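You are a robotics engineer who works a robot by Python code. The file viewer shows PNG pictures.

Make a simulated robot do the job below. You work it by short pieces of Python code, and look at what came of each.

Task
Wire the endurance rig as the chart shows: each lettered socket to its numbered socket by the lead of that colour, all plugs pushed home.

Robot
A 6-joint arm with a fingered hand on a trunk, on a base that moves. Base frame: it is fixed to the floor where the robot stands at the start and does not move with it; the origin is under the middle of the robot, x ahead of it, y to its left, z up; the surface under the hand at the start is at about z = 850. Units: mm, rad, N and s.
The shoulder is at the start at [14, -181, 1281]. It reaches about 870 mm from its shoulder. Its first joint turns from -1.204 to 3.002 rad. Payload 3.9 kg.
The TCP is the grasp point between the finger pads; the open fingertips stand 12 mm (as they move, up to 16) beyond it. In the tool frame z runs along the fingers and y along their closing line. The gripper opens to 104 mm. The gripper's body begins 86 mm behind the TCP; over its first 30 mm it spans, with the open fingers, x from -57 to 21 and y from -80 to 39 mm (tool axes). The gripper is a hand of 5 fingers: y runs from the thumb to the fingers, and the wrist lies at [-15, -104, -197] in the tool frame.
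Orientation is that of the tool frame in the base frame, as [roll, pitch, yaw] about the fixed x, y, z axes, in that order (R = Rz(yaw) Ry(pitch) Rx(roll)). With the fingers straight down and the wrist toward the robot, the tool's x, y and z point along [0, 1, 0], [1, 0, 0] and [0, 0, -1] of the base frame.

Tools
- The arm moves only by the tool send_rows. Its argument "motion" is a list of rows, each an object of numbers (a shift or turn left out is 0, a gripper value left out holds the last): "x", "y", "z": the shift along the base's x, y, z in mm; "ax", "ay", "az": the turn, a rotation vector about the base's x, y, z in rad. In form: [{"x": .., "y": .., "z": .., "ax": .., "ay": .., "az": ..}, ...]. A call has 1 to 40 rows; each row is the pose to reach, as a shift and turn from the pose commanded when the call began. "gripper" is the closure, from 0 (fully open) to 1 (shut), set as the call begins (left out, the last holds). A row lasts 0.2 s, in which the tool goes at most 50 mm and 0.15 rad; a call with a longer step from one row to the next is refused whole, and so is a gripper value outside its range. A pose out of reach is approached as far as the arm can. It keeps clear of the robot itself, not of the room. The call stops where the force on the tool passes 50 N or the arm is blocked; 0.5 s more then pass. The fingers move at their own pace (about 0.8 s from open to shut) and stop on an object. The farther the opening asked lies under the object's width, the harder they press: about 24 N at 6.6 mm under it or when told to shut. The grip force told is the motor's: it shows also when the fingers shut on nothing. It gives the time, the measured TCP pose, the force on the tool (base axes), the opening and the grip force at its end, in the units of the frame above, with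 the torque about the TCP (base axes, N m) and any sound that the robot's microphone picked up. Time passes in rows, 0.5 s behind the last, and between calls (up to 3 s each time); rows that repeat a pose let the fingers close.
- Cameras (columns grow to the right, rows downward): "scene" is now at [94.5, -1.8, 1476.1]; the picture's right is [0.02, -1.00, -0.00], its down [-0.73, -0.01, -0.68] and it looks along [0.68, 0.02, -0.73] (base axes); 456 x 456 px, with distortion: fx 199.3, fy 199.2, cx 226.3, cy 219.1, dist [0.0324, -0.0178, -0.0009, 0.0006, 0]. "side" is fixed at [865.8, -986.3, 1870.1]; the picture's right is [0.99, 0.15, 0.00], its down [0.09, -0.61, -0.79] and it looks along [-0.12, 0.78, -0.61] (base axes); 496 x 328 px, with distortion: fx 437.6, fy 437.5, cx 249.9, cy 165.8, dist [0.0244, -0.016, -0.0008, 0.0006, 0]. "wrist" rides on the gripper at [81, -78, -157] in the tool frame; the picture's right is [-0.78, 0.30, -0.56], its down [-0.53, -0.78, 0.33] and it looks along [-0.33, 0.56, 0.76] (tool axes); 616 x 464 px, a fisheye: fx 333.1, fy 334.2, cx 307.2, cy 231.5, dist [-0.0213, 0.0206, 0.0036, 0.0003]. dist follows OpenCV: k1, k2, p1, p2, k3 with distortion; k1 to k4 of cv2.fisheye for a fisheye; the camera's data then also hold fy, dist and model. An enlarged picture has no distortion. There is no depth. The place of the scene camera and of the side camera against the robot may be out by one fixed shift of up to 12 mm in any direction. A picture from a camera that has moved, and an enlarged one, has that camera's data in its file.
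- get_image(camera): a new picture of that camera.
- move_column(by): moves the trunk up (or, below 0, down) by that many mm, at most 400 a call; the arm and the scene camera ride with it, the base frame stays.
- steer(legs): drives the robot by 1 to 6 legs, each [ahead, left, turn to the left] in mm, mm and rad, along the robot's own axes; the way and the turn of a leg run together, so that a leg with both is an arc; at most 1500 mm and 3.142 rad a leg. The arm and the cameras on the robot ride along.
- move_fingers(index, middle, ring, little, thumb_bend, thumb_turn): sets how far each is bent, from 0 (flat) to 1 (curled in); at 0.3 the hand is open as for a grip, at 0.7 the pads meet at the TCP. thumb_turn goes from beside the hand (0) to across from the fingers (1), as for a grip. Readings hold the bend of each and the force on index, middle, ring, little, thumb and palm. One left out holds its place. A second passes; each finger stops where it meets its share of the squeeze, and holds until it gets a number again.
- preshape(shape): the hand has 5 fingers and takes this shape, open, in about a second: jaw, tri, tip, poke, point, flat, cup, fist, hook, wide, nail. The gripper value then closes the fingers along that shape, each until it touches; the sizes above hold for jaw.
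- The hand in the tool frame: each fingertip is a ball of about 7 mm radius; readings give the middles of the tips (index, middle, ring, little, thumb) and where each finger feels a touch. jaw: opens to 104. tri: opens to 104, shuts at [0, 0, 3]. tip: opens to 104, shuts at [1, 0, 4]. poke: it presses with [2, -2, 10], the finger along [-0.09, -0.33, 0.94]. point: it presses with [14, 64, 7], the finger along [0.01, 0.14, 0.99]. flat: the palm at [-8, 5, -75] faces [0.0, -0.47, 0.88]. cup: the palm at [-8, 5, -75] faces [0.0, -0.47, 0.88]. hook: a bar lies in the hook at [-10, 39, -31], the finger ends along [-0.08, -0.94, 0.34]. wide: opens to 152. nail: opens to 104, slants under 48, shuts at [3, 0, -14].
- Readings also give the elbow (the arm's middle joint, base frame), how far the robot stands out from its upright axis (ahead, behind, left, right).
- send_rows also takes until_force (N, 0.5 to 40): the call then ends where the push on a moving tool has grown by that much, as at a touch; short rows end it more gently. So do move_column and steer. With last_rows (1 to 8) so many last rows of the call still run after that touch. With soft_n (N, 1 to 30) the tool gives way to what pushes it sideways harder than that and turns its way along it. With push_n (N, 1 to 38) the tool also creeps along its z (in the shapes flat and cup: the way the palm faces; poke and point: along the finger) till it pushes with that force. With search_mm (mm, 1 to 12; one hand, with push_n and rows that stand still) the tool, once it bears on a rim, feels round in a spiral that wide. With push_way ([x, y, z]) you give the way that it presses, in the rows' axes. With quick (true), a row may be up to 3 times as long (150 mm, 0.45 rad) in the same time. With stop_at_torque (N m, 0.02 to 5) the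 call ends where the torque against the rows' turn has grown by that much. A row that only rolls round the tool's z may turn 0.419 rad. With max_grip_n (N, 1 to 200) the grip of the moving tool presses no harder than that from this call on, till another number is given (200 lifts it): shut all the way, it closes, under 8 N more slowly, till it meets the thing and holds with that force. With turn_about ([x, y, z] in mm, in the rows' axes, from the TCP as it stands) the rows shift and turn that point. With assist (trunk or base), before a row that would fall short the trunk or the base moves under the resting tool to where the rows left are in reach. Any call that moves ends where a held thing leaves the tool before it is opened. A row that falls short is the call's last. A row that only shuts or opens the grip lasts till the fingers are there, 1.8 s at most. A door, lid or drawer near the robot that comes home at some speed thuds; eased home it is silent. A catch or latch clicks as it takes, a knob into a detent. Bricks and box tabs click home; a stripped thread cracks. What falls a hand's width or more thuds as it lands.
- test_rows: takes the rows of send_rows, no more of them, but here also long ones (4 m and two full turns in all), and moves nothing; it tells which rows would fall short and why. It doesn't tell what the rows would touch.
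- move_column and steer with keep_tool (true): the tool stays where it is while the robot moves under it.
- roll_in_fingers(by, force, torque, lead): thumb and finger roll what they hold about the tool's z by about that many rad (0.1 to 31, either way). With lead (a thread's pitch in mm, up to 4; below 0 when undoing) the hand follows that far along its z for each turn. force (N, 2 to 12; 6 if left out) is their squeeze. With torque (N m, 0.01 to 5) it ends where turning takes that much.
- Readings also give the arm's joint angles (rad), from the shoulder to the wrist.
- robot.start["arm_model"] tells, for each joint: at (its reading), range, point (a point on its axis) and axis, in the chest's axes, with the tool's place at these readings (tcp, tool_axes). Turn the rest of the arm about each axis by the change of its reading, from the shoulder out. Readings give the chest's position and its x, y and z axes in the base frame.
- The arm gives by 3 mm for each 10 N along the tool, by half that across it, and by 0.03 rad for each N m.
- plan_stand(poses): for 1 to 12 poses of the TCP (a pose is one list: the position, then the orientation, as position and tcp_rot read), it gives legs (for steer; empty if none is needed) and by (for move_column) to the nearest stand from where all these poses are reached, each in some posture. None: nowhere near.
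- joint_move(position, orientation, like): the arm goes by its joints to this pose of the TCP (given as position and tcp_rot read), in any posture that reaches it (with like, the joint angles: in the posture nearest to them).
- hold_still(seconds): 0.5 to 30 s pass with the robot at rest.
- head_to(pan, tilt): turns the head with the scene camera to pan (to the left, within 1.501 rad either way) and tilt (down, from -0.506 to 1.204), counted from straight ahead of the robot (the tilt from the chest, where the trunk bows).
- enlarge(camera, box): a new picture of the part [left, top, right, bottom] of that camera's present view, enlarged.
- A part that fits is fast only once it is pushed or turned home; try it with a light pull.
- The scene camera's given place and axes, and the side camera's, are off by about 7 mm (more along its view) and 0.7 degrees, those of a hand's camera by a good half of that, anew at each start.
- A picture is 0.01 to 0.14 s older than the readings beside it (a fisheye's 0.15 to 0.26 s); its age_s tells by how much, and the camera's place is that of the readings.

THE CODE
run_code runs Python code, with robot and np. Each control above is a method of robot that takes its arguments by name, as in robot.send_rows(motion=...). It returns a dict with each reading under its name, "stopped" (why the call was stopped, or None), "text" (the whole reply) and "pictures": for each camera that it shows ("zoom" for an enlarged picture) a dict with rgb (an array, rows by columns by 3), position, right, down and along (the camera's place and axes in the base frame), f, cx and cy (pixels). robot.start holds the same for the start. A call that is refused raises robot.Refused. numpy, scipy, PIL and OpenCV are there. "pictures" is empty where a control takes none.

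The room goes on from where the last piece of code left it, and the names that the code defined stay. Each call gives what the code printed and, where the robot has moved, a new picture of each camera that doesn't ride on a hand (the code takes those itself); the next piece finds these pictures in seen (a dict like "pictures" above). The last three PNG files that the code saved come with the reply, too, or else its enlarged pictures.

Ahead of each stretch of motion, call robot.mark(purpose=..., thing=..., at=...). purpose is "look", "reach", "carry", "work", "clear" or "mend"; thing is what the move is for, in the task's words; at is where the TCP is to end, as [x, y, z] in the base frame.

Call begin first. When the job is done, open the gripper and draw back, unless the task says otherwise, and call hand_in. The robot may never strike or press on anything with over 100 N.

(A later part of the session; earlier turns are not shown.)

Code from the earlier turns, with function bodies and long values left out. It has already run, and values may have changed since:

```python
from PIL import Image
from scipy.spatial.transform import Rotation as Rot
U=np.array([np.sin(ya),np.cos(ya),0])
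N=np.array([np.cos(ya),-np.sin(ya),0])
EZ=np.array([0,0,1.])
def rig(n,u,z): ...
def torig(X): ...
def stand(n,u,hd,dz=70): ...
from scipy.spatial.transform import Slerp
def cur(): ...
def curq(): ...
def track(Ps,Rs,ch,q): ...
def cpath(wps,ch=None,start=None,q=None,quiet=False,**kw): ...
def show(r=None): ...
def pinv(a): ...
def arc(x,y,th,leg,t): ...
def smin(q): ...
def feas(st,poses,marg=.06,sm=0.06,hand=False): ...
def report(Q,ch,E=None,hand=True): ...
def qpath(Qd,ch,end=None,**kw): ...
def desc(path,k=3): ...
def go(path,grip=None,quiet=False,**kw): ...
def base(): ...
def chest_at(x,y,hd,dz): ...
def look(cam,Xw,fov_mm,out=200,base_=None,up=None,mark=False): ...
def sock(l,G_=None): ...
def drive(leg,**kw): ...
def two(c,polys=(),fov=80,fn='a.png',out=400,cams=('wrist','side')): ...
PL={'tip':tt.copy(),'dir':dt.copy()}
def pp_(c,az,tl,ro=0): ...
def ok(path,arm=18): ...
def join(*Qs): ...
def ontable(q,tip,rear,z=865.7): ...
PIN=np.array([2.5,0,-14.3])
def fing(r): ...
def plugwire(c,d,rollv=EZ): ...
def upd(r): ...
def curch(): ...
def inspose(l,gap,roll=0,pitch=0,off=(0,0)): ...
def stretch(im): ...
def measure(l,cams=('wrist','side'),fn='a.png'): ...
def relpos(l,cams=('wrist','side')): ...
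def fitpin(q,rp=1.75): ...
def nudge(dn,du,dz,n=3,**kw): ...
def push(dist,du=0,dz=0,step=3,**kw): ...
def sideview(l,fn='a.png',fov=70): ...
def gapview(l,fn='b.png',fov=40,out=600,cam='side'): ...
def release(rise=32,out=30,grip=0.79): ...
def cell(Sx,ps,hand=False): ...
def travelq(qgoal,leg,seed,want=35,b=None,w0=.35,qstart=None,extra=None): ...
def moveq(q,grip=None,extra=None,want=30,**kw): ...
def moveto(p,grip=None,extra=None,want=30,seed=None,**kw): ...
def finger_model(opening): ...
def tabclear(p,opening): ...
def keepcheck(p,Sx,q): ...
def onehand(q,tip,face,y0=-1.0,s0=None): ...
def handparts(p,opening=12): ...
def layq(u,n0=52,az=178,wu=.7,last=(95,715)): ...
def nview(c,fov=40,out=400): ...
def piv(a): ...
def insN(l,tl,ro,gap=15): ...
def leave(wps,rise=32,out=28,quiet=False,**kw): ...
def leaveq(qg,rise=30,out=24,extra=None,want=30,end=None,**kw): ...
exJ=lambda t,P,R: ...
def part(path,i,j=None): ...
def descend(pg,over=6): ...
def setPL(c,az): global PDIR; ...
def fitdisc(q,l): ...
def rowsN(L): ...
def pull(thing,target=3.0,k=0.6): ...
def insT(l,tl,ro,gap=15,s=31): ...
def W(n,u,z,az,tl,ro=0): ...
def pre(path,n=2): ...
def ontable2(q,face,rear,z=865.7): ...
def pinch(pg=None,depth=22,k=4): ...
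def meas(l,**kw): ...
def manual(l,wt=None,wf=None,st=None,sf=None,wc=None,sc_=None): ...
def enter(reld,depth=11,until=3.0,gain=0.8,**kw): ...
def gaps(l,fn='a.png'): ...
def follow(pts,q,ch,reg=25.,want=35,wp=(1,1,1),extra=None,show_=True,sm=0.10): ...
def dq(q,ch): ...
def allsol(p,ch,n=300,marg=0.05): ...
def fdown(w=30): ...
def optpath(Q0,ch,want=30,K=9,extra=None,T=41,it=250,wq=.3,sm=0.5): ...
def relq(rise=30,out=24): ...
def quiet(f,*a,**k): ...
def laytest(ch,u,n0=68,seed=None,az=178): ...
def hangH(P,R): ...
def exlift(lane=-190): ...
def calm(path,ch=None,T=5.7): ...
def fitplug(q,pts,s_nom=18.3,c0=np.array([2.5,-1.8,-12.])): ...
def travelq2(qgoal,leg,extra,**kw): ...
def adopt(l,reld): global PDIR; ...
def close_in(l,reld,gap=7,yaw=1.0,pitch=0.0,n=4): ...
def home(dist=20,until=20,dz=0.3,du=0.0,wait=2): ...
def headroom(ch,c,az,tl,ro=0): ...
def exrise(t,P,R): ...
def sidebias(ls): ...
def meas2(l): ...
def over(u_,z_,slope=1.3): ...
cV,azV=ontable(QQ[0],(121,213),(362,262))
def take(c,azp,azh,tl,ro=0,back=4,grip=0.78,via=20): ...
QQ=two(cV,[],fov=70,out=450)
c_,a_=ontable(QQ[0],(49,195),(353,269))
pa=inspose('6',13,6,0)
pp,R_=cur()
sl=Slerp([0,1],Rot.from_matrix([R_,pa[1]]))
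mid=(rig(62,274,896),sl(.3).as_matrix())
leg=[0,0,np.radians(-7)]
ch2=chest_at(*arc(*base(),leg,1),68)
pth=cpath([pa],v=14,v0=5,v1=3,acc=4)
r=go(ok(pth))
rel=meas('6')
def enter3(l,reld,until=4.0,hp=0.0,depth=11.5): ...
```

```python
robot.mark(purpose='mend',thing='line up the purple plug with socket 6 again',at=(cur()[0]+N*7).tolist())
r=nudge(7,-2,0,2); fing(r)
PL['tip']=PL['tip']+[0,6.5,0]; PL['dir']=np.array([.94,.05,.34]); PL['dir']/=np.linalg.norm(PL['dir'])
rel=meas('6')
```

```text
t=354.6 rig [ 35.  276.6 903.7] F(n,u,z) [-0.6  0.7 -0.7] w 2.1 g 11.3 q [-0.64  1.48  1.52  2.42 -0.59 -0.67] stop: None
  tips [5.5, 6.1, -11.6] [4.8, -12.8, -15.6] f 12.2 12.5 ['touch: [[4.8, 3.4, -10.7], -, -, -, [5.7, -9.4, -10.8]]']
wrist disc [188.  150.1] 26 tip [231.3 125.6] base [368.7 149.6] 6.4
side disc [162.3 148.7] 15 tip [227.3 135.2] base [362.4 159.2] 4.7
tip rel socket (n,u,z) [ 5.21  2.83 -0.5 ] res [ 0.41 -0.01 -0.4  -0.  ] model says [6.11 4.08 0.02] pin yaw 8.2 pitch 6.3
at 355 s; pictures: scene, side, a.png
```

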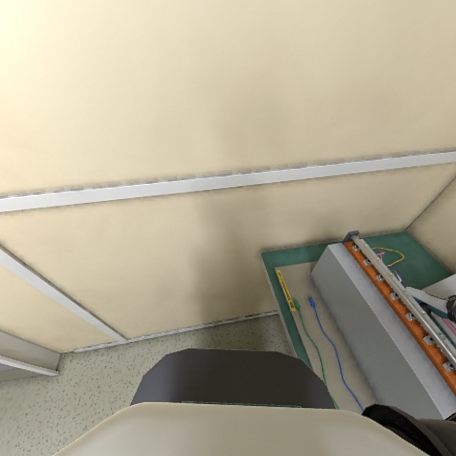

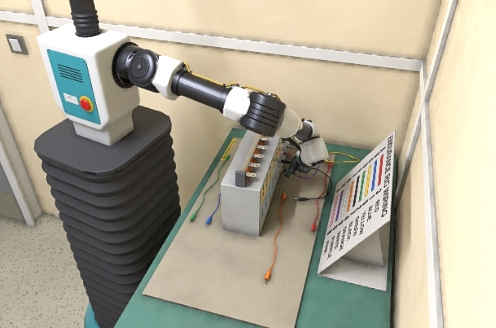

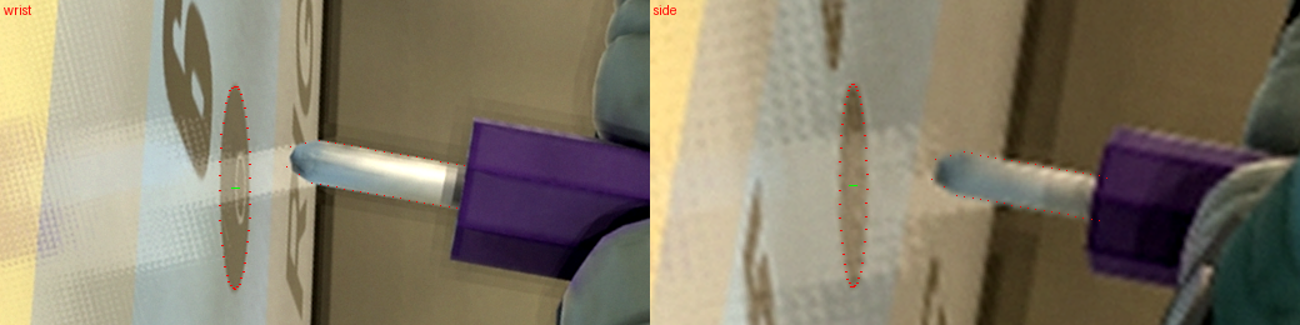

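```python
rel=(rel[0]+[1.0,0,0],rel[1]); r=close_in('6',rel,5,1.0,0.0,n=5); rel=meas('6')
```

```text
PL [31.9 -2.1 -0.9] [0.94 0.01 0.34]
rows 6 arm 62 rig@0 | hand 31 bar@0 | marg 0.54 j3@1 | smin 0.09@0 | dq 0.09 | err 0.000 | q [-0.46  1.35  1.49  2.17 -0.81 -0.63]
t=356.1 rig [ 34.  276.9 904.8] F(n,u,z) [-0.1 -1.   0.2] w 2.1 g 10.4 q [-0.47  1.36  1.49  2.18 -0.79 -0.63] stop: None
  tips [5.5, 6.1, -11.6] [4.8, -12.8, -15.6] f 12.1 11.9 ['touch: [[5.2, 2.5, -11.8], -, -, -, [5.3, -7.9, -10.7]]']
wrist disc [156.4 125.2] 33 tip [208.6 141.6] base [348.7 145.8] 6.2
side disc [169.7 135.1] 11 tip [215.3 140.3] base [354.5 152.1] 4.3
tip rel socket (n,u,z) [ 5.24 -2.1   0.97] res [-0.14 -0.    0.14  0.01] model says [ 5.07 -0.62  0.63] pin yaw -0.6 pitch 6.6
at 356 s; pictures: scene, side, a.png
```

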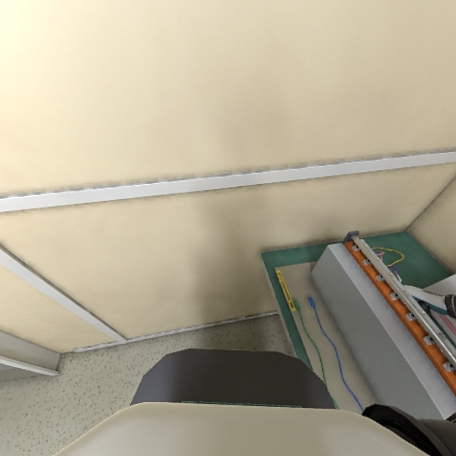

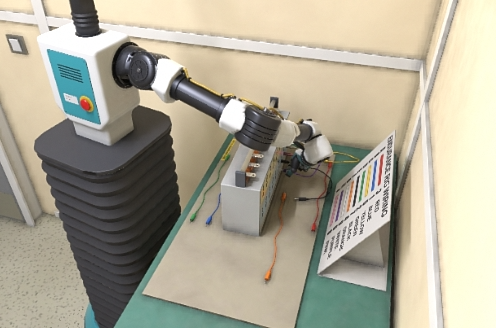

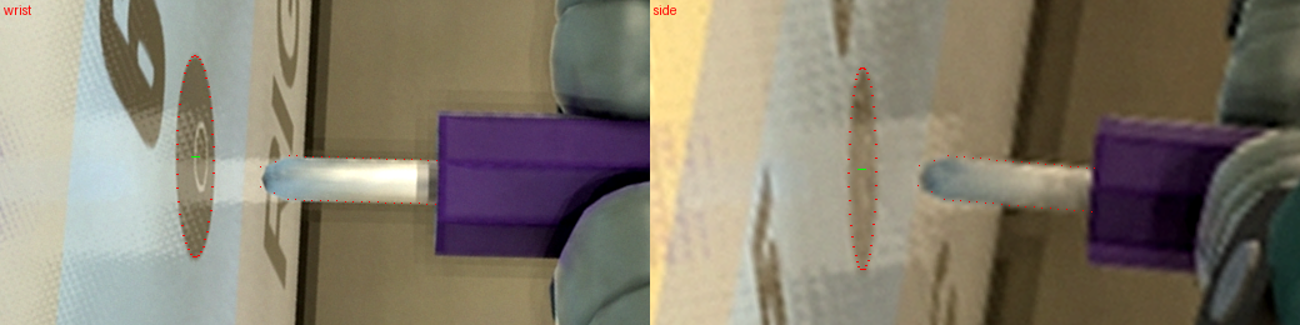

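```python
r=close_in('6',rel,3.5,0.0,0.0,n=2); rel=meas('6')
```

```text
PL [31.8 -3.6 -1.2] [ 0.94 -0.01  0.34]
rows 3 arm 67 rig@2 | hand 36 rig@2 | marg 0.69 j0@1 | smin 0.14@0 | dq 0.02 | err 0.000 | q [-0.46  1.34  1.5   2.15 -0.8  -0.61]
t=356.9 rig [ 31.5 279.7 903.2] F(n,u,z) [ 0.7  0.3 -0.6] w 2.1 g 10.7 q [-0.46  1.35  1.5   2.16 -0.79 -0.62] stop: None
  tips [5.5, 6.1, -11.6] [4.8, -12.8, -15.6] f 12.2 12.0 ['touch: [[4.6, 2.9, -10.5], -, -, -, [4.9, -8.1, -11.4]]']
wrist disc [167.3 122. ] 31 tip [200.9 118.5] base [340.2 121.3] 6.3
side disc [180.  135.9] 11 tip [209.1 136.5] base [348.4 147. ] 4.6
tip rel socket (n,u,z) [ 3.07  0.56 -0.53] res [-0.09 -0.    0.09  0.  ] model says [ 2.72  0.75 -0.63] pin yaw -0.9 pitch 6.2
at 357 s; pictures: scene, side, a.png
```

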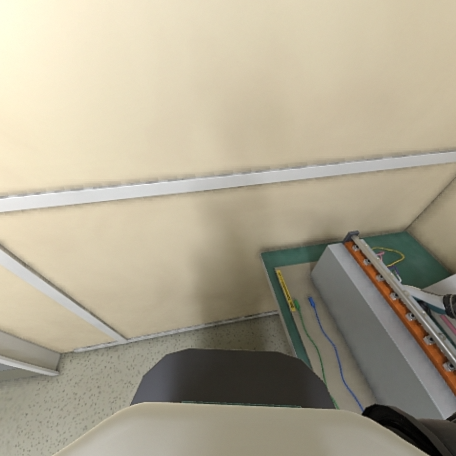

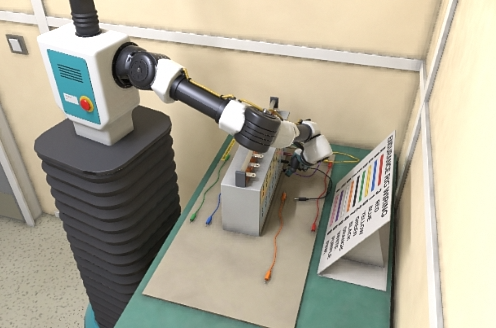

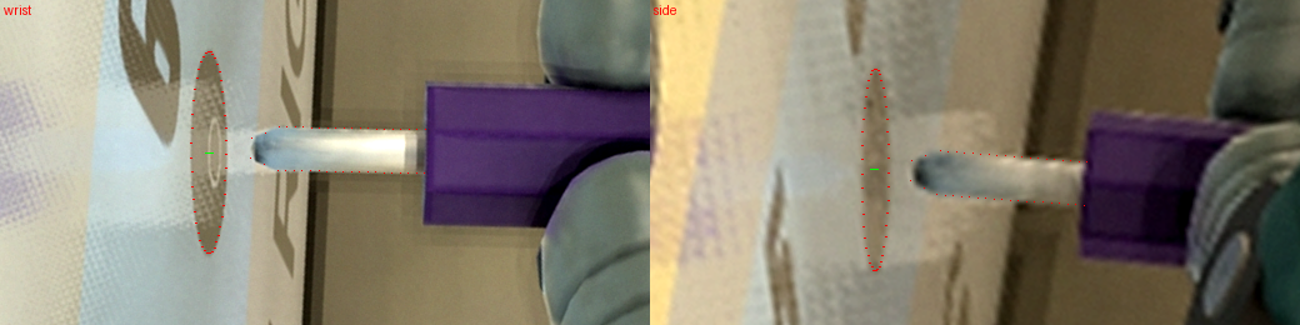

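```python
robot.mark(purpose='work',thing='purple plug into socket 6',at=(cur()[0]-N*18).tolist())
def slide(reld,until=4.0,g=0.8,depth=11.5):
    (n_,du,dz),d=reld; L=(PL['tip']-PIN)@PL['dir']; lift=L*d[2]; side_=L*(d@U)
    S=[n_*.5,n_+1,n_+3.5,n_+5.5,n_+7.5,n_+depth]; rows=[]
    for s in S: k=np.clip((s-n_-2.5)/5,0,1); rows.append((-s,-du*g+side_*k,-dz*g+lift*k))
    p0=torig(cur()[0]); r=upd(robot.send_rows(motion=rowsN(rows),until_force=until)); show(r); fing(r); dd=torig(cur()[0])-p0
    pp,R_=cur(); print('moved',dd.round(1),'pin in by %.1f'%(-dd[0]-n_),handparts((pp-N*9,R_))[:3]); return -dd[0]-n_
din=slide(rel); sideview('6');
```

```text
t=358.4 rig [ 24.4 280.4 906.3] F(n,u,z) [-0.2  0.6  0.1] w 2.2 g 18.6 q [-0.5   1.38  1.53  2.2  -0.75 -0.62] stop: stopped in row 5: the force on the tool changed by as much as was asked; the commanded pose now lies on the row's line, as far along as the tool got
  tips [4.5, 7.1, -13.1] [2.9, -12.2, -14.3] f 18.4 17.5 ['touch: [[3.8, 2.5, -10.8], -, -, -, [2.4, -7.1, -12.7]]']
moved [-7.   0.7  3.1] pin in by 3.9 [([2.0, -36.0, -15.0], np.float64(9.9)), ([2.0, -36.0, -15.0], np.float64(10.4)), ([3.0, 12.0, -14.0], np.float64(10.6))]
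at 359 s; pictures: scene, side, a.png
```

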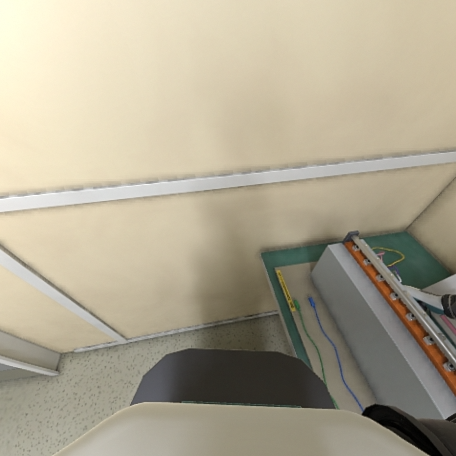

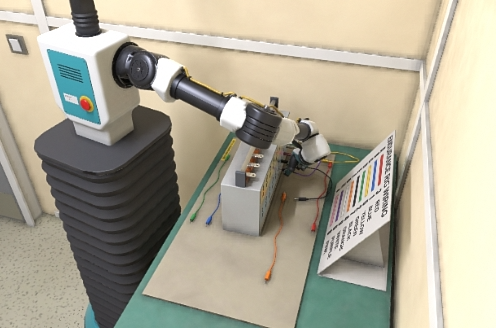

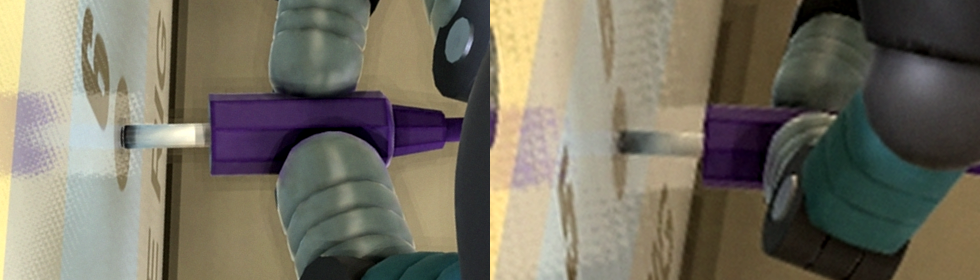

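```python
p0=torig(cur()[0]); r=upd(robot.send_rows(motion=rowsN([(-3,0,0),(-6,0,0),(-9,0,0),(-12,0,0)]),until_force=6)); show(r); fing(r); print(torig(cur()[0])-p0); sideview('6');
```

```text
t=359.9 rig [ 20.9 278.3 905. ] F(n,u,z) [ 4.1 -0.3  0.9] w 2.3 g 21.0 q [-0.53  1.4   1.54  2.22 -0.72 -0.63] stop: stopped in row 4: the force on the tool changed by as much as was asked; the commanded pose now lies on the row's line, as far along as the tool got
  tips [4.5, 7.1, -13.1] [2.9, -12.2, -14.3] f 20.4 19.4 ['touch: [[4.2, 2.7, -10.5], -, -, -, [3.8, -7.3, -11.7]]']
[-3.5  -2.08 -1.3 ]
at 360 s; pictures: scene, side, a.png
```

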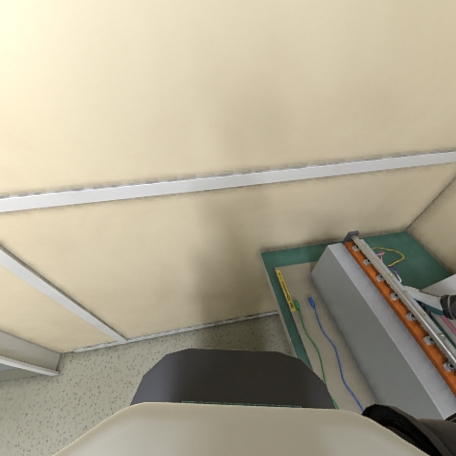

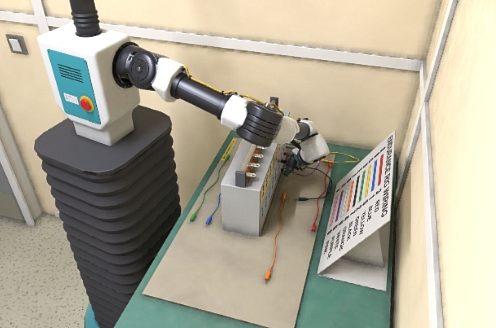

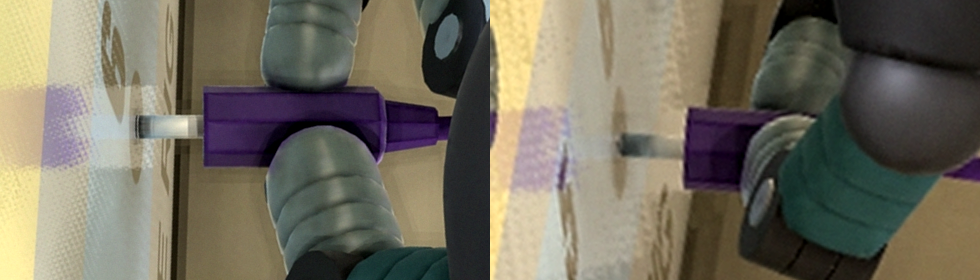

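```python
r=home(20,dz=1.0,du=0.5,wait=0); gaps('6')
```

```text
rows 8 arm 35 rig@7 | hand 5 rig@7 | marg 0.54 j0@7 | smin 0.09@7 | dq 0.02 | err 0.000 | q [-0.62  1.47  1.62  2.3  -0.62 -0.64]
t=362.0 rig [ 14.9 279.6 906.1] F(n,u,z) [ 6.5 -2.   0. ] w 2.3 g 24.1 q [-0.59  1.45  1.58  2.29 -0.65 -0.65] stop: stopped in row 8: the force on the tool changed by as much as was asked; the commanded pose now lies on the row's line, as far along as the tool got
  tips [4.5, 7.1, -13.1] [-0.2, -13.7, -15.2] f 24.4 26.7 ['touch: [[4.0, 3.4, -9.4], -, -, -, [2.5, -7.8, -11.6]]']
at 362 s; pictures: scene, side, a.png
```

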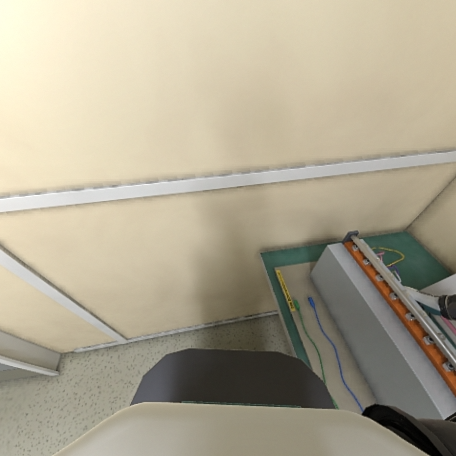

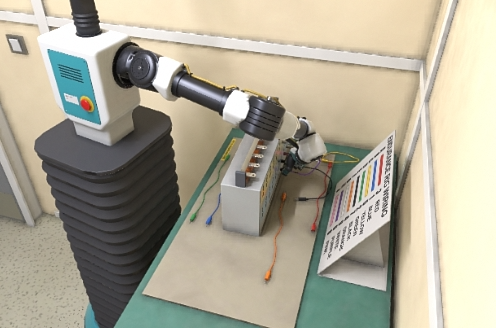

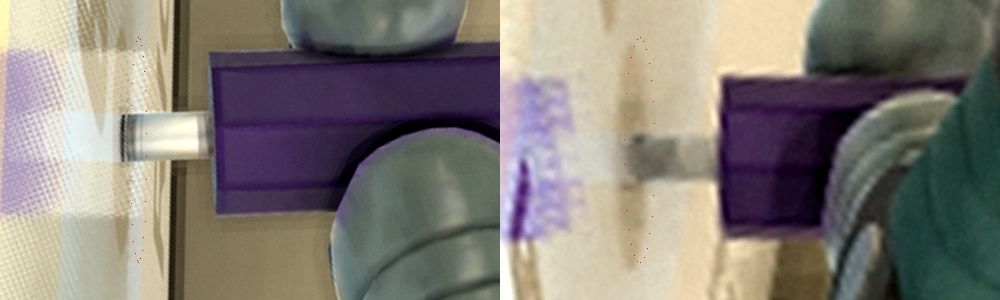

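```python
r=upd(robot.send_rows(motion=rowsN([(0,-1.2,0),(-3,-1.4,0),(-6,-1.4,0),(-9,-1.4,0),(-12,-1.4,0),(-15,-1.4,0),(-17,-1.4,0),(-17,-1.4,0)]),until_force=24)); show(r); fing(r); gaps('6')
```

```text
t=363.9 rig [  8.8 279.4 907.5] F(n,u,z) [27.1 -2.7  3. ] w 2.9 g 24.0 q [-0.68  1.55  1.62  2.44 -0.55 -0.73] stop: None
  tips [3.9, 7.6, -12.4] [-1.8, -12.5, -16.5] f 26.9 30.6 ['touch: [[3.4, 2.4, -9.5], -, -, -, [-0.2, -7.6, -12.0]]']
at 364 s; pictures: scene, side, a.png
```

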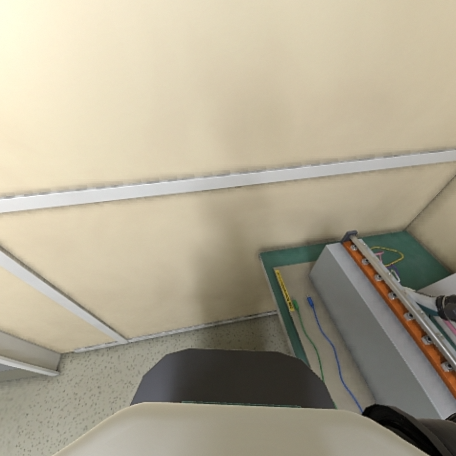

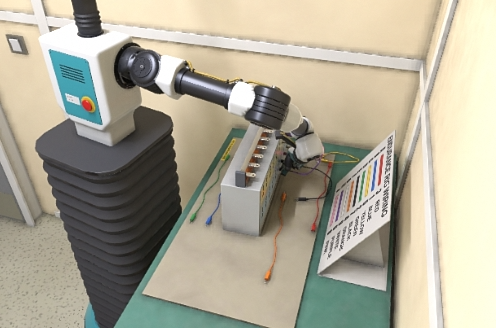

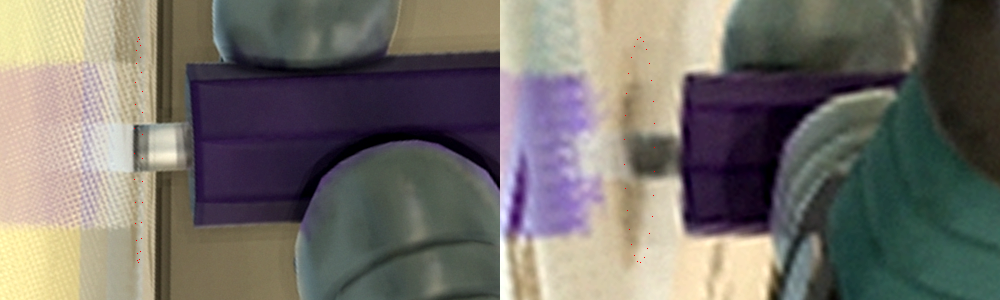

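```python
robot.mark(purpose='mend',thing='regrip the cocked purple plug in socket 6',at=(cur()[0]+N*10).tolist())
r=nudge(16,-1.0,0.8,4); fing(r); gaps('6')
w=look('wrist',sock('G')+N*30-U*20,130,600); Image.fromarray(stretch(w['rgb'])).save('b.png')
```

```text
t=365.1 rig [ 11.6 278.1 907.9] F(n,u,z) [ 4.1  3.3 -1.8] w 2.4 g 23.5 q [-0.62  1.49  1.59  2.35 -0.62 -0.69] stop: None
  tips [3.5, 8.7, -12.1] [0.1, -12.0, -15.1] f 26.7 23.0 ['touch: [[5.1, 3.3, -10.2], -, -, -, [-0.3, -7.2, -12.7]]']
at 365 s; pictures: scene, side, a.png, b.png
```

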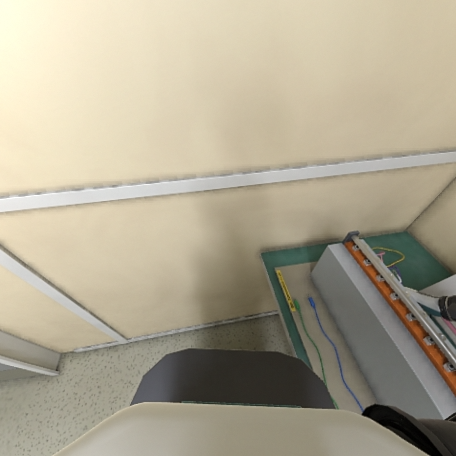

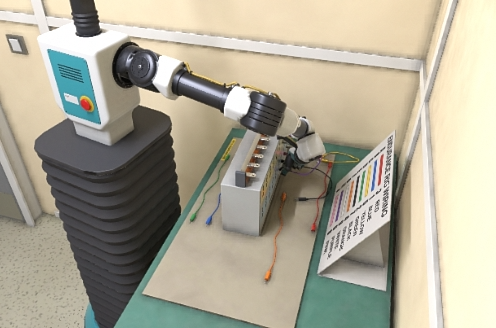

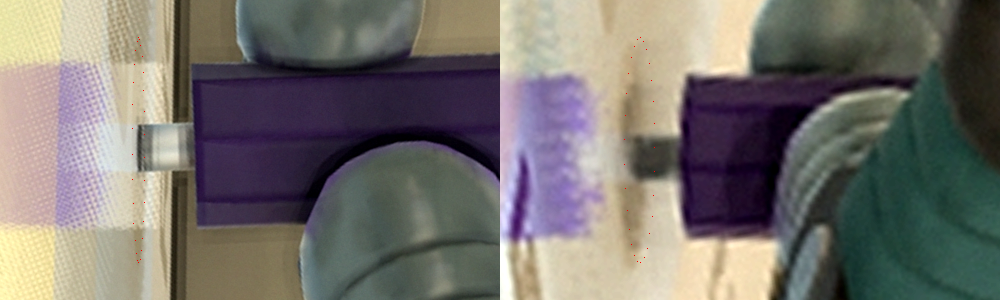

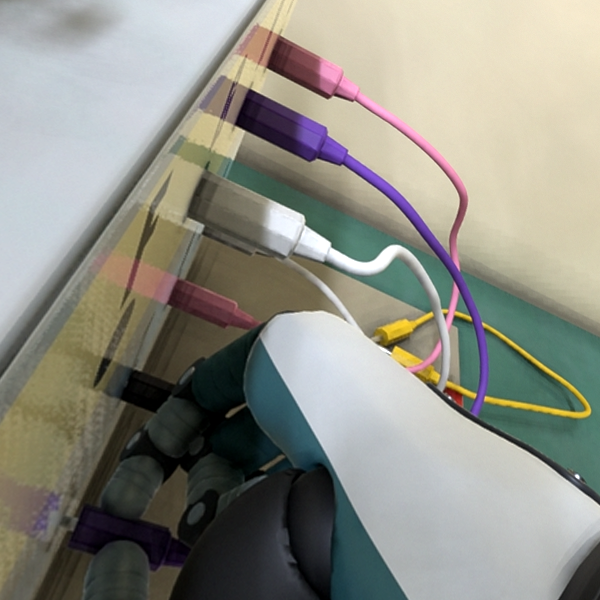

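```python
r=upd(robot.send_rows(motion=rowsN([(2,.4,0),(2.5,.6,-.3),(2.5,.6,-.3),(6,.4,-1.2),(9.5,.3,-2.2),(10,.3,-2.3)]),gripper=0.86)); show(r); fing(r); gaps('6'); sideview('6','b.png');
```

```text
t=366.8 rig [ 20.5 277.2 905.5] F(n,u,z) [0.3 0.  0.5] w 16.0 g 0.1 q [-0.56  1.42  1.55  2.26 -0.7  -0.65] stop: None
  tips [3.4, 14.8, -12.8] [1.2, -16.4, -15.1] f 0.0 0.0 []
at 367 s; pictures: scene, side, a.png, b.png
```

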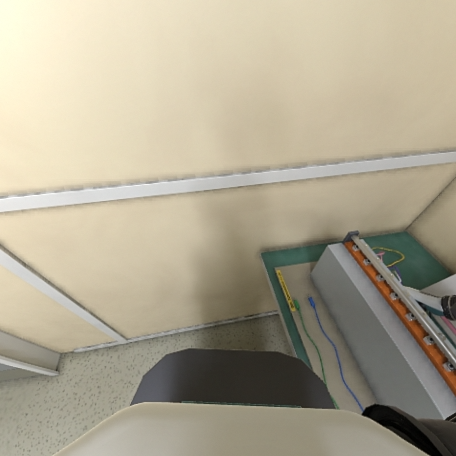

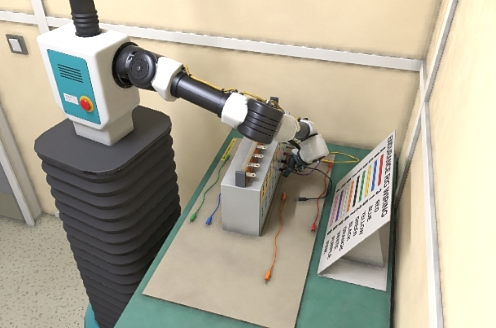

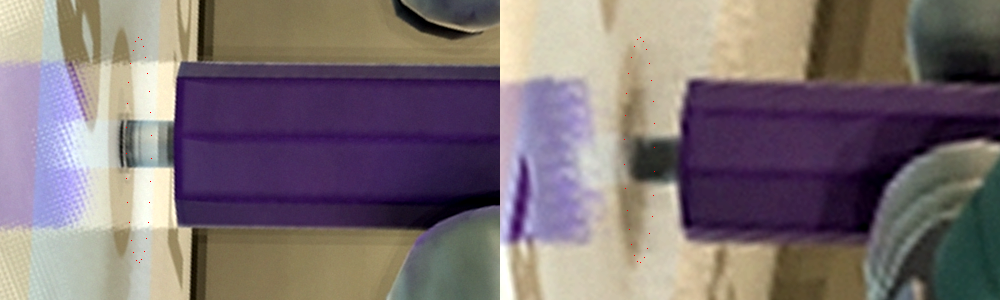

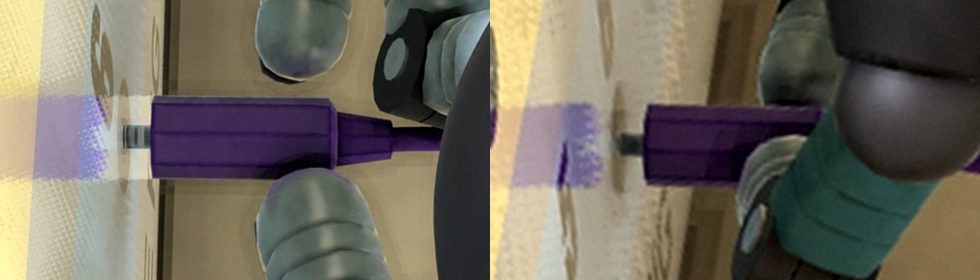

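```python
r=upd(robot.send_rows(motion=rowsN([(-2,.8,0)]*4),gripper=1.0,max_grip_n=200)); show(r); fing(r); gaps('6')
```

```text
t=368.2 rig [ 19.5 277.2 904.6] F(n,u,z) [ 2.1 -0.7  0. ] w 6.3 g 24.1 q [-0.56  1.43  1.56  2.26 -0.69 -0.65] stop: None
  tips [4.1, 9.2, -14.4] [3.2, -11.3, -15.6] f 19.3 19.5 ['touch: [[4.5, 4.9, -12.5], -, -, -, [2.1, -7.1, -14.3]]']
at 368 s; pictures: scene, side, a.png
```

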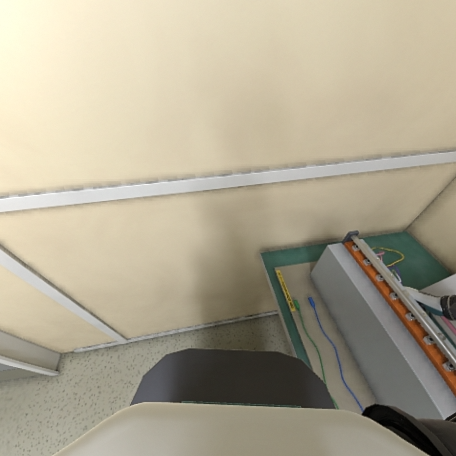

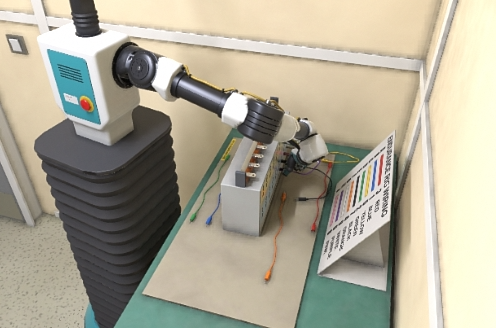

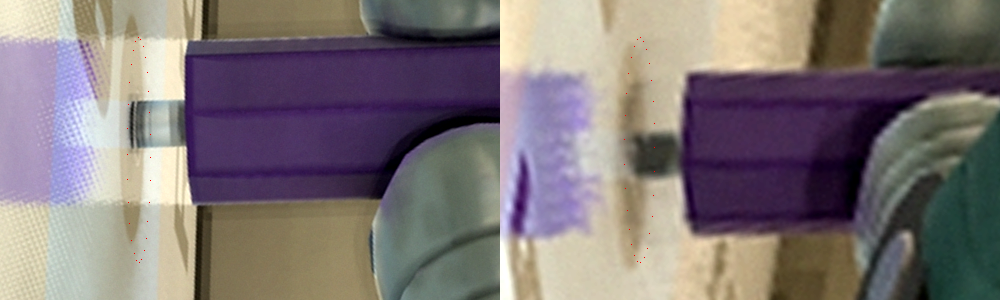

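```python
robot.mark(purpose='work',thing='purple plug into socket 6',at=(cur()[0]-N*6).tolist())
r=upd(robot.send_rows(motion=rowsN([(-3,-.5,0),(-6,-.7,0),(-9,-.8,0),(-12,-.9,0),(-15,-1,0),(-18,-1,0),(-18,-1,0)]),until_force=27)); show(r); fing(r); gaps('6')
```

```text
t=369.8 rig [ 13.6 277.9 906.6] F(n,u,z) [21.2 -2.   1.4] w 7.0 g 23.9 q [-0.65  1.51  1.61  2.38 -0.58 -0.7 ] stop: None
  tips [4.1, 9.2, -14.4] [-1.3, -11.2, -16.4] f 20.7 23.7 ['touch: [[4.6, 4.9, -11.8], -, -, -, [-0.6, -6.3, -14.7]]']
at 370 s; pictures: scene, side, a.png
```

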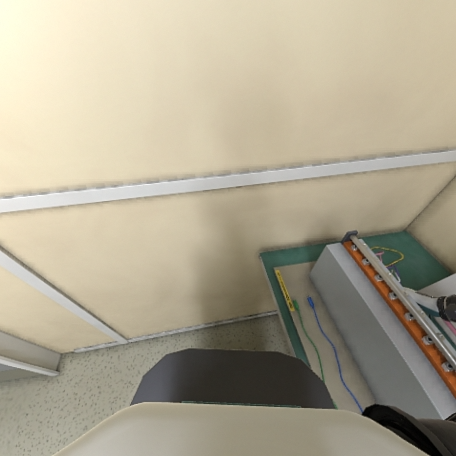

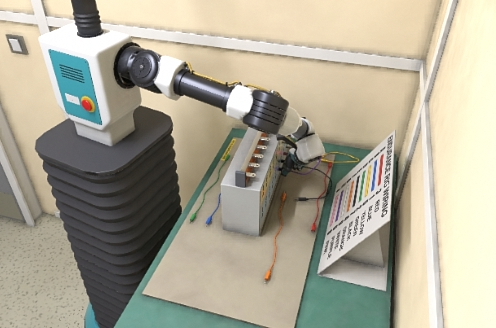

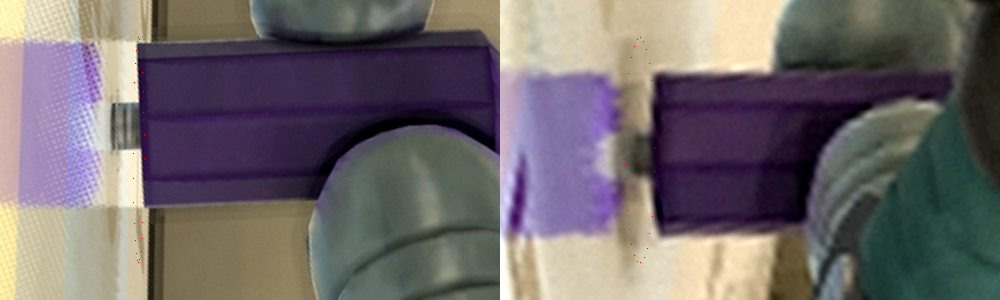

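```python
r=upd(robot.send_rows(motion=rowsN([(-1,-1.0,0.2),(-3,-1.3,0.3),(-5,-1.3,0.3),(-6.5,-1.3,0.3),(-6.5,-1.3,0.3)]),until_force=10)); show(r); fing(r); gaps('6')
```

```text
t=371.1 rig [  6.6 277.8 906.1] F(n,u,z) [24.  -2.2  2.4] w 7.1 g 23.6 q [-0.7   1.55  1.62  2.46 -0.54 -0.74] stop: None
  tips [4.1, 9.2, -14.4] [-3.0, -11.1, -17.2] f 20.9 24.6 ['touch: [[4.8, 4.5, -11.7], -, -, -, [-2.0, -5.7, -15.9]]', 'heard: snap']
at 371 s; pictures: scene, side, a.png
```

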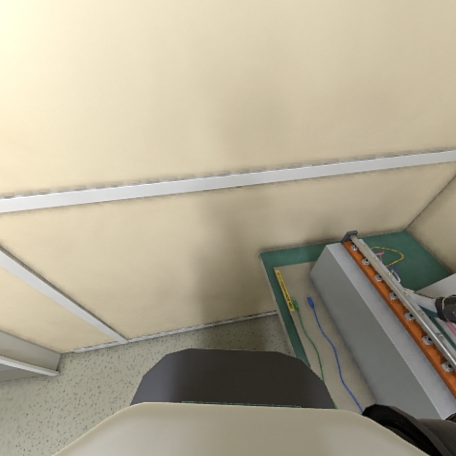

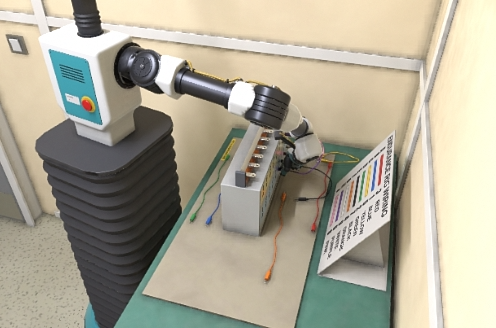

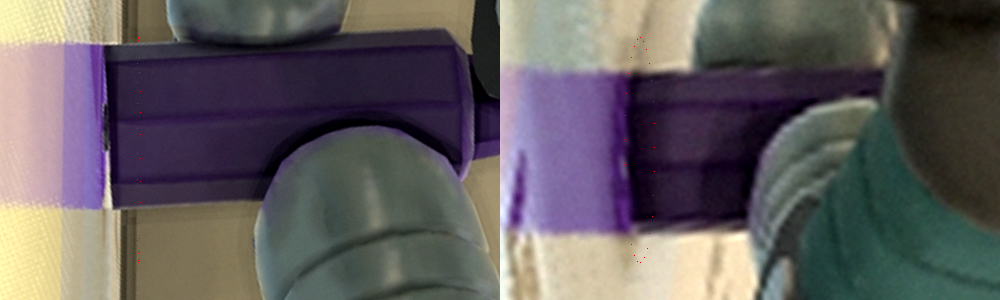

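```python
r=pull('purple plug in 6',3,0.72); gaps('6','b.png')
qs=look('side',rig(110,240,875),220,660); Image.fromarray(stretch(qs['rgb'])).save('a.png')
```

```text
t=372.1 rig [ 10.6 277.  906.3] F(n,u,z) [-4.8  1.8  0.7] w 5.5 g 23.7 q [-0.61  1.47  1.58  2.34 -0.64 -0.69] stop: None
  tips [3.7, 9.8, -12.3] [0.5, -9.9, -15.8] f 21.8 18.1 ['touch: [[5.2, 6.8, -10.7], -, -, -, [1.9, -6.1, -14.8]]']
at 372 s; pictures: scene, side, b.png, a.png
```

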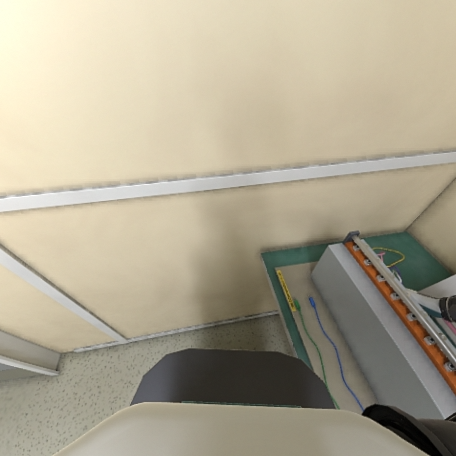

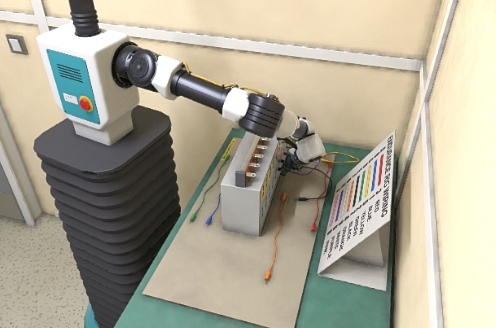

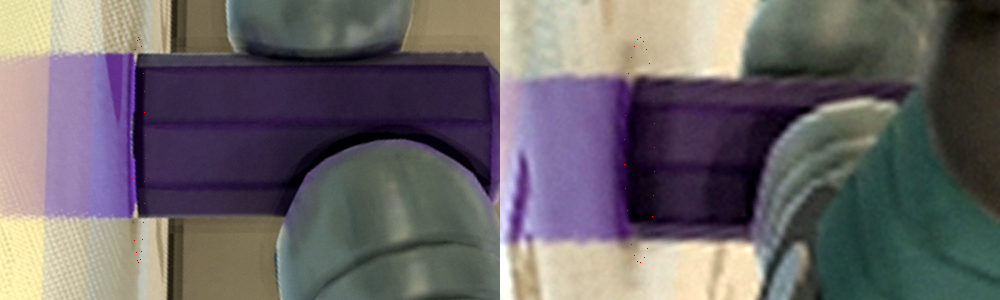

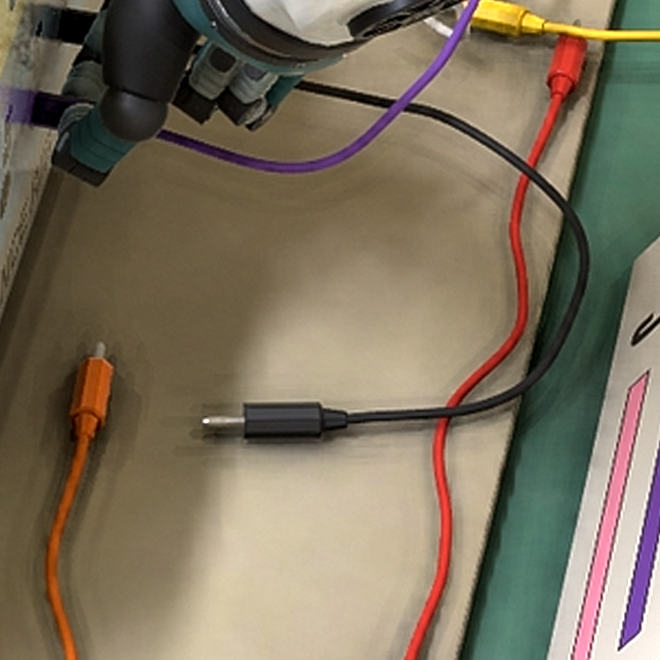

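```python
cK,azK=ontable(qs,(202,422),(347,418)); ch=curch()
for az in (195,190,185): print(az,[headroom(ch,cK-4*pinv(azK),az,tl) for tl in (20,23,26)])
for Sx in [(-506,0,75),(-506,-20,75),(-506,20,72),(-506,-40,77)]:
    c=stand(*Sx,68); print(Sx,[cell(c,[insT('E',20,ro,g_) for g_ in (15,-22)]) for ro in (0,8,16)],[cell(cc,[W(n,215,z,185,23,6)]) for cc in (ch,c) for n,z in ((70,905),(70,925),(90,915))])
```

```text
len 48.1 centre [101.2 202.2 865.7] az -163.4
195 [' 21/0.15 h 80 ', ' 10/0.13 h100 ', '  3/0.10 h110 ']
190 [' 32/0.16 h 70 ', ' 19/0.15 h 80 ', '  9/0.13 h100 ']
185 [' 43/0.17 h 50 ', ' 31/0.16 h 70 ', ' 18/0.15 h 80 ']
(-506, 0, 75) ['     .  ', '     .  ', ' 63/0.09'] [' 94/0.08', '     .  ', ' 81/0.09', ' 38/0.22', ' 56/0.21', ' 32/0.21']
(-506, -20, 75) ['     .  ', ' 59/0.09', ' 63/0.17'] [' 94/0.08', '     .  ', ' 81/0.09', ' 26/0.23', ' 42/0.23', ' 21/0.21']
(-506, 20, 72) ['     .  ', '     .  ', ' 63/0.13'] [' 94/0.08', '     .  ', ' 81/0.09', ' 26/0.23', ' 44/0.22', ' 21/0.22']
(-506, -40, 77) ['     .  ', ' 59/0.09', ' 63/0.17'] [' 94/0.08', '     .  ', ' 81/0.09', ' 29/0.22', ' 45/0.22', ' 24/0.20']
at 372 s; pictures: none, as the robot has not moved
```

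```python
pg=pp_(cK+2.5*EZ-4*pinv(azK),189,22,0); hov=(pg[0]+EZ*36,pg[1]); pp,R_=cur(); qh=feas(ch,[hov],sm=0)[1][0]
Qx=cpath([(pp+N*12+EZ*2,R_),W(44,276,917,184,28,9),W(60,268,930,188,29,12)],quiet=True,v=2,v0=2,v1=2)[2]; dq(Qx[-1],ch)
Qo=optpath(np.array([Qx[-1],qh]),ch,want=28,extra=over(240,926,1.2),K=6,T=25)
pth=pre(qpath(join(Qx,Qo),ch,end=hov,v0=5,v1=5,v=28,acc=6)); desc(pth,1); print(smin(pth[2]).round(2))
```

```text
[ 60. 268. 930.] az -173 el   9 z [-0.5 -0.2 -0.9] [-0.2   1.25  1.33  1.95 -1.21 -0.59] (62, 'bar', 2) [0.16]
cost 0.3 52
rows 12 arm 44 rig@0 | hand 14 rig@0 | marg 0.52 j3@11 | smin 0.10@0 | dq 0.15 | err 0.000 | q [-0.39  1.28  1.08  2.34 -1.1  -1.18]
   0 [ 11. 277. 906.] pin az -179 el -1
   1 [ 11. 277. 906.] pin az -179 el -1
   2 [ 11. 277. 906.] pin az -179 el -1
   3 [ 18. 277. 907.] pin az -179 el -1
   4 [ 28. 277. 910.] pin az -179 el -0
   5 [ 35. 277. 913.] pin az -178 el 0
   6 [ 44. 276. 917.] pin az -176 el 1
   7 [ 55. 272. 925.] pin az -174 el 2
   8 [ 68. 255. 928.] pin az -171 el 2
   9 [ 81. 236. 923.] pin az -170 el 1
   10 [ 90. 224. 911.] pin az -170 el -1
   11 [ 96. 214. 903.] pin az -170 el -3
   12 [100. 207. 896.] pin az -171 el -4
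   13 [102. 203. 890.] pin az -171 el -5
[0.1  0.1  0.1  0.11 0.12 0.14 0.16 0.16 0.16 0.15 0.15 0.15 0.15 0.15]
at 372 s; pictures: none, as the robot has not moved
```

```python
robot.mark(purpose='clear',thing='purple plug in socket 6',at=pth[0][7].tolist())
robot.mark(purpose='reach',thing='free plug of the black lead',at=pg[0].tolist())
r=go(ok(pth),grip=0.84); fing(r)
QQ=two(cK,plugwire(cK,pinv(azK)),fov=100,out=500); gaps('6','b.png')
```

```text
t=376.7 rig [106.8 201.2 889.2] F(n,u,z) [ 0.4 -0.1  0.3] w 16.4 g 0.0 q [-0.39  1.28  1.08  2.35 -1.09 -1.19] stop: None
  tips [2.8, 15.8, -13.6] [2.6, -16.2, -15.3] f 0.0 0.0 []
at 377 s; pictures: scene, side, a.png, b.png
```

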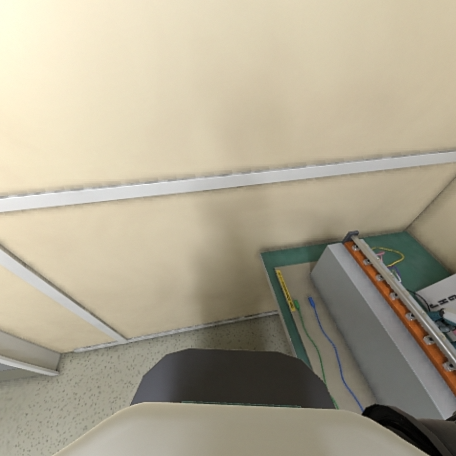

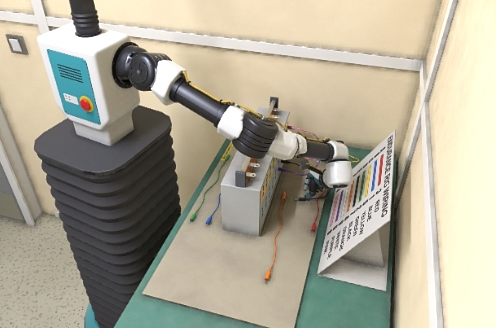

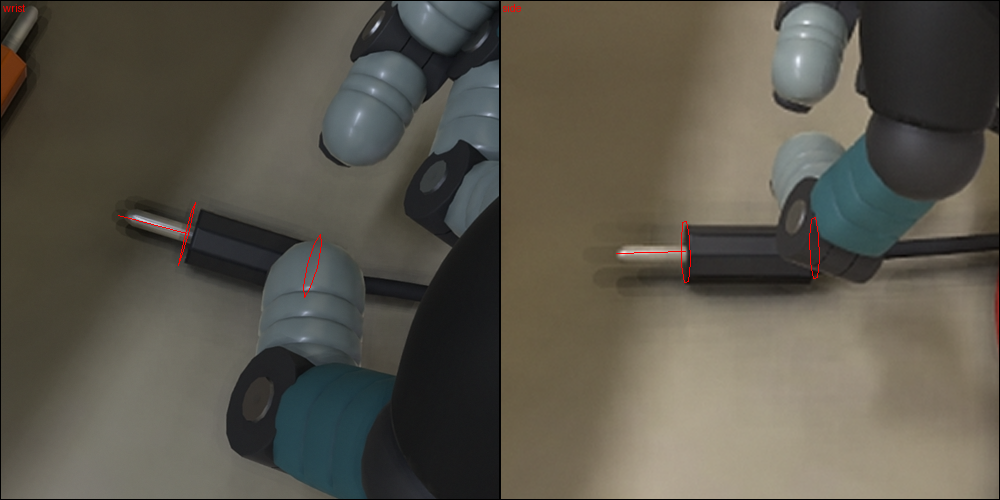

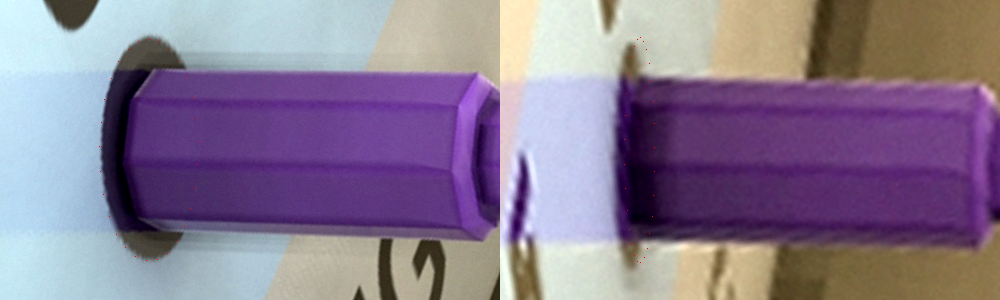

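```python
cK,azK=ontable(QQ[0],(127,216),(366,285))
r=take(cK,azK,190,22)
QQ=two(cK,[],fov=70,out=450)
```

```text
len 49.9 centre [102.9 202.4 865.7] az -165.1
rows 3 arm 38 chart@2 | hand 38 chart@2 | marg 0.59 j3@1 | smin 0.15@0 | dq 0.06 | err 0.000 | q [-0.29  1.2   1.03  2.21 -1.16 -1.18]
t=378.5 rig [102.7 203.5 872.8] F(n,u,z) [-0.4 -0.2 -0.1] w 22.5 g 0.1 q [-0.28  1.2   1.03  2.21 -1.16 -1.18] stop: None
t=380.5 rig [103.9 202.1 852.8] F(n,u,z) [-0.1 -0.6  1.6] w 22.8 g 0.0 q [-0.19  1.12  0.96  2.1  -1.2  -1.19] stop: stopped in row 7: the force on the tool changed by as much as was asked; the commanded pose now lies on the row's line, as far along as the tool got
tip heights [866.47 866.63]
t=382.5 rig [102.9 201.4 853.1] F(n,u,z) [ 0.9 -0.7  3.2] w 6.5 g 5.7 q [-0.18  1.12  0.95  2.09 -1.2  -1.19] stop: None
  tips [4.9, 6.8, -13.9] [3.3, -14.1, -15.0] f 6.3 7.6 ['touch: [[3.7, 3.9, -12.9], -, -, -, [1.7, -8.9, -12.6]]']
at 382 s; pictures: scene, side, a.png
```

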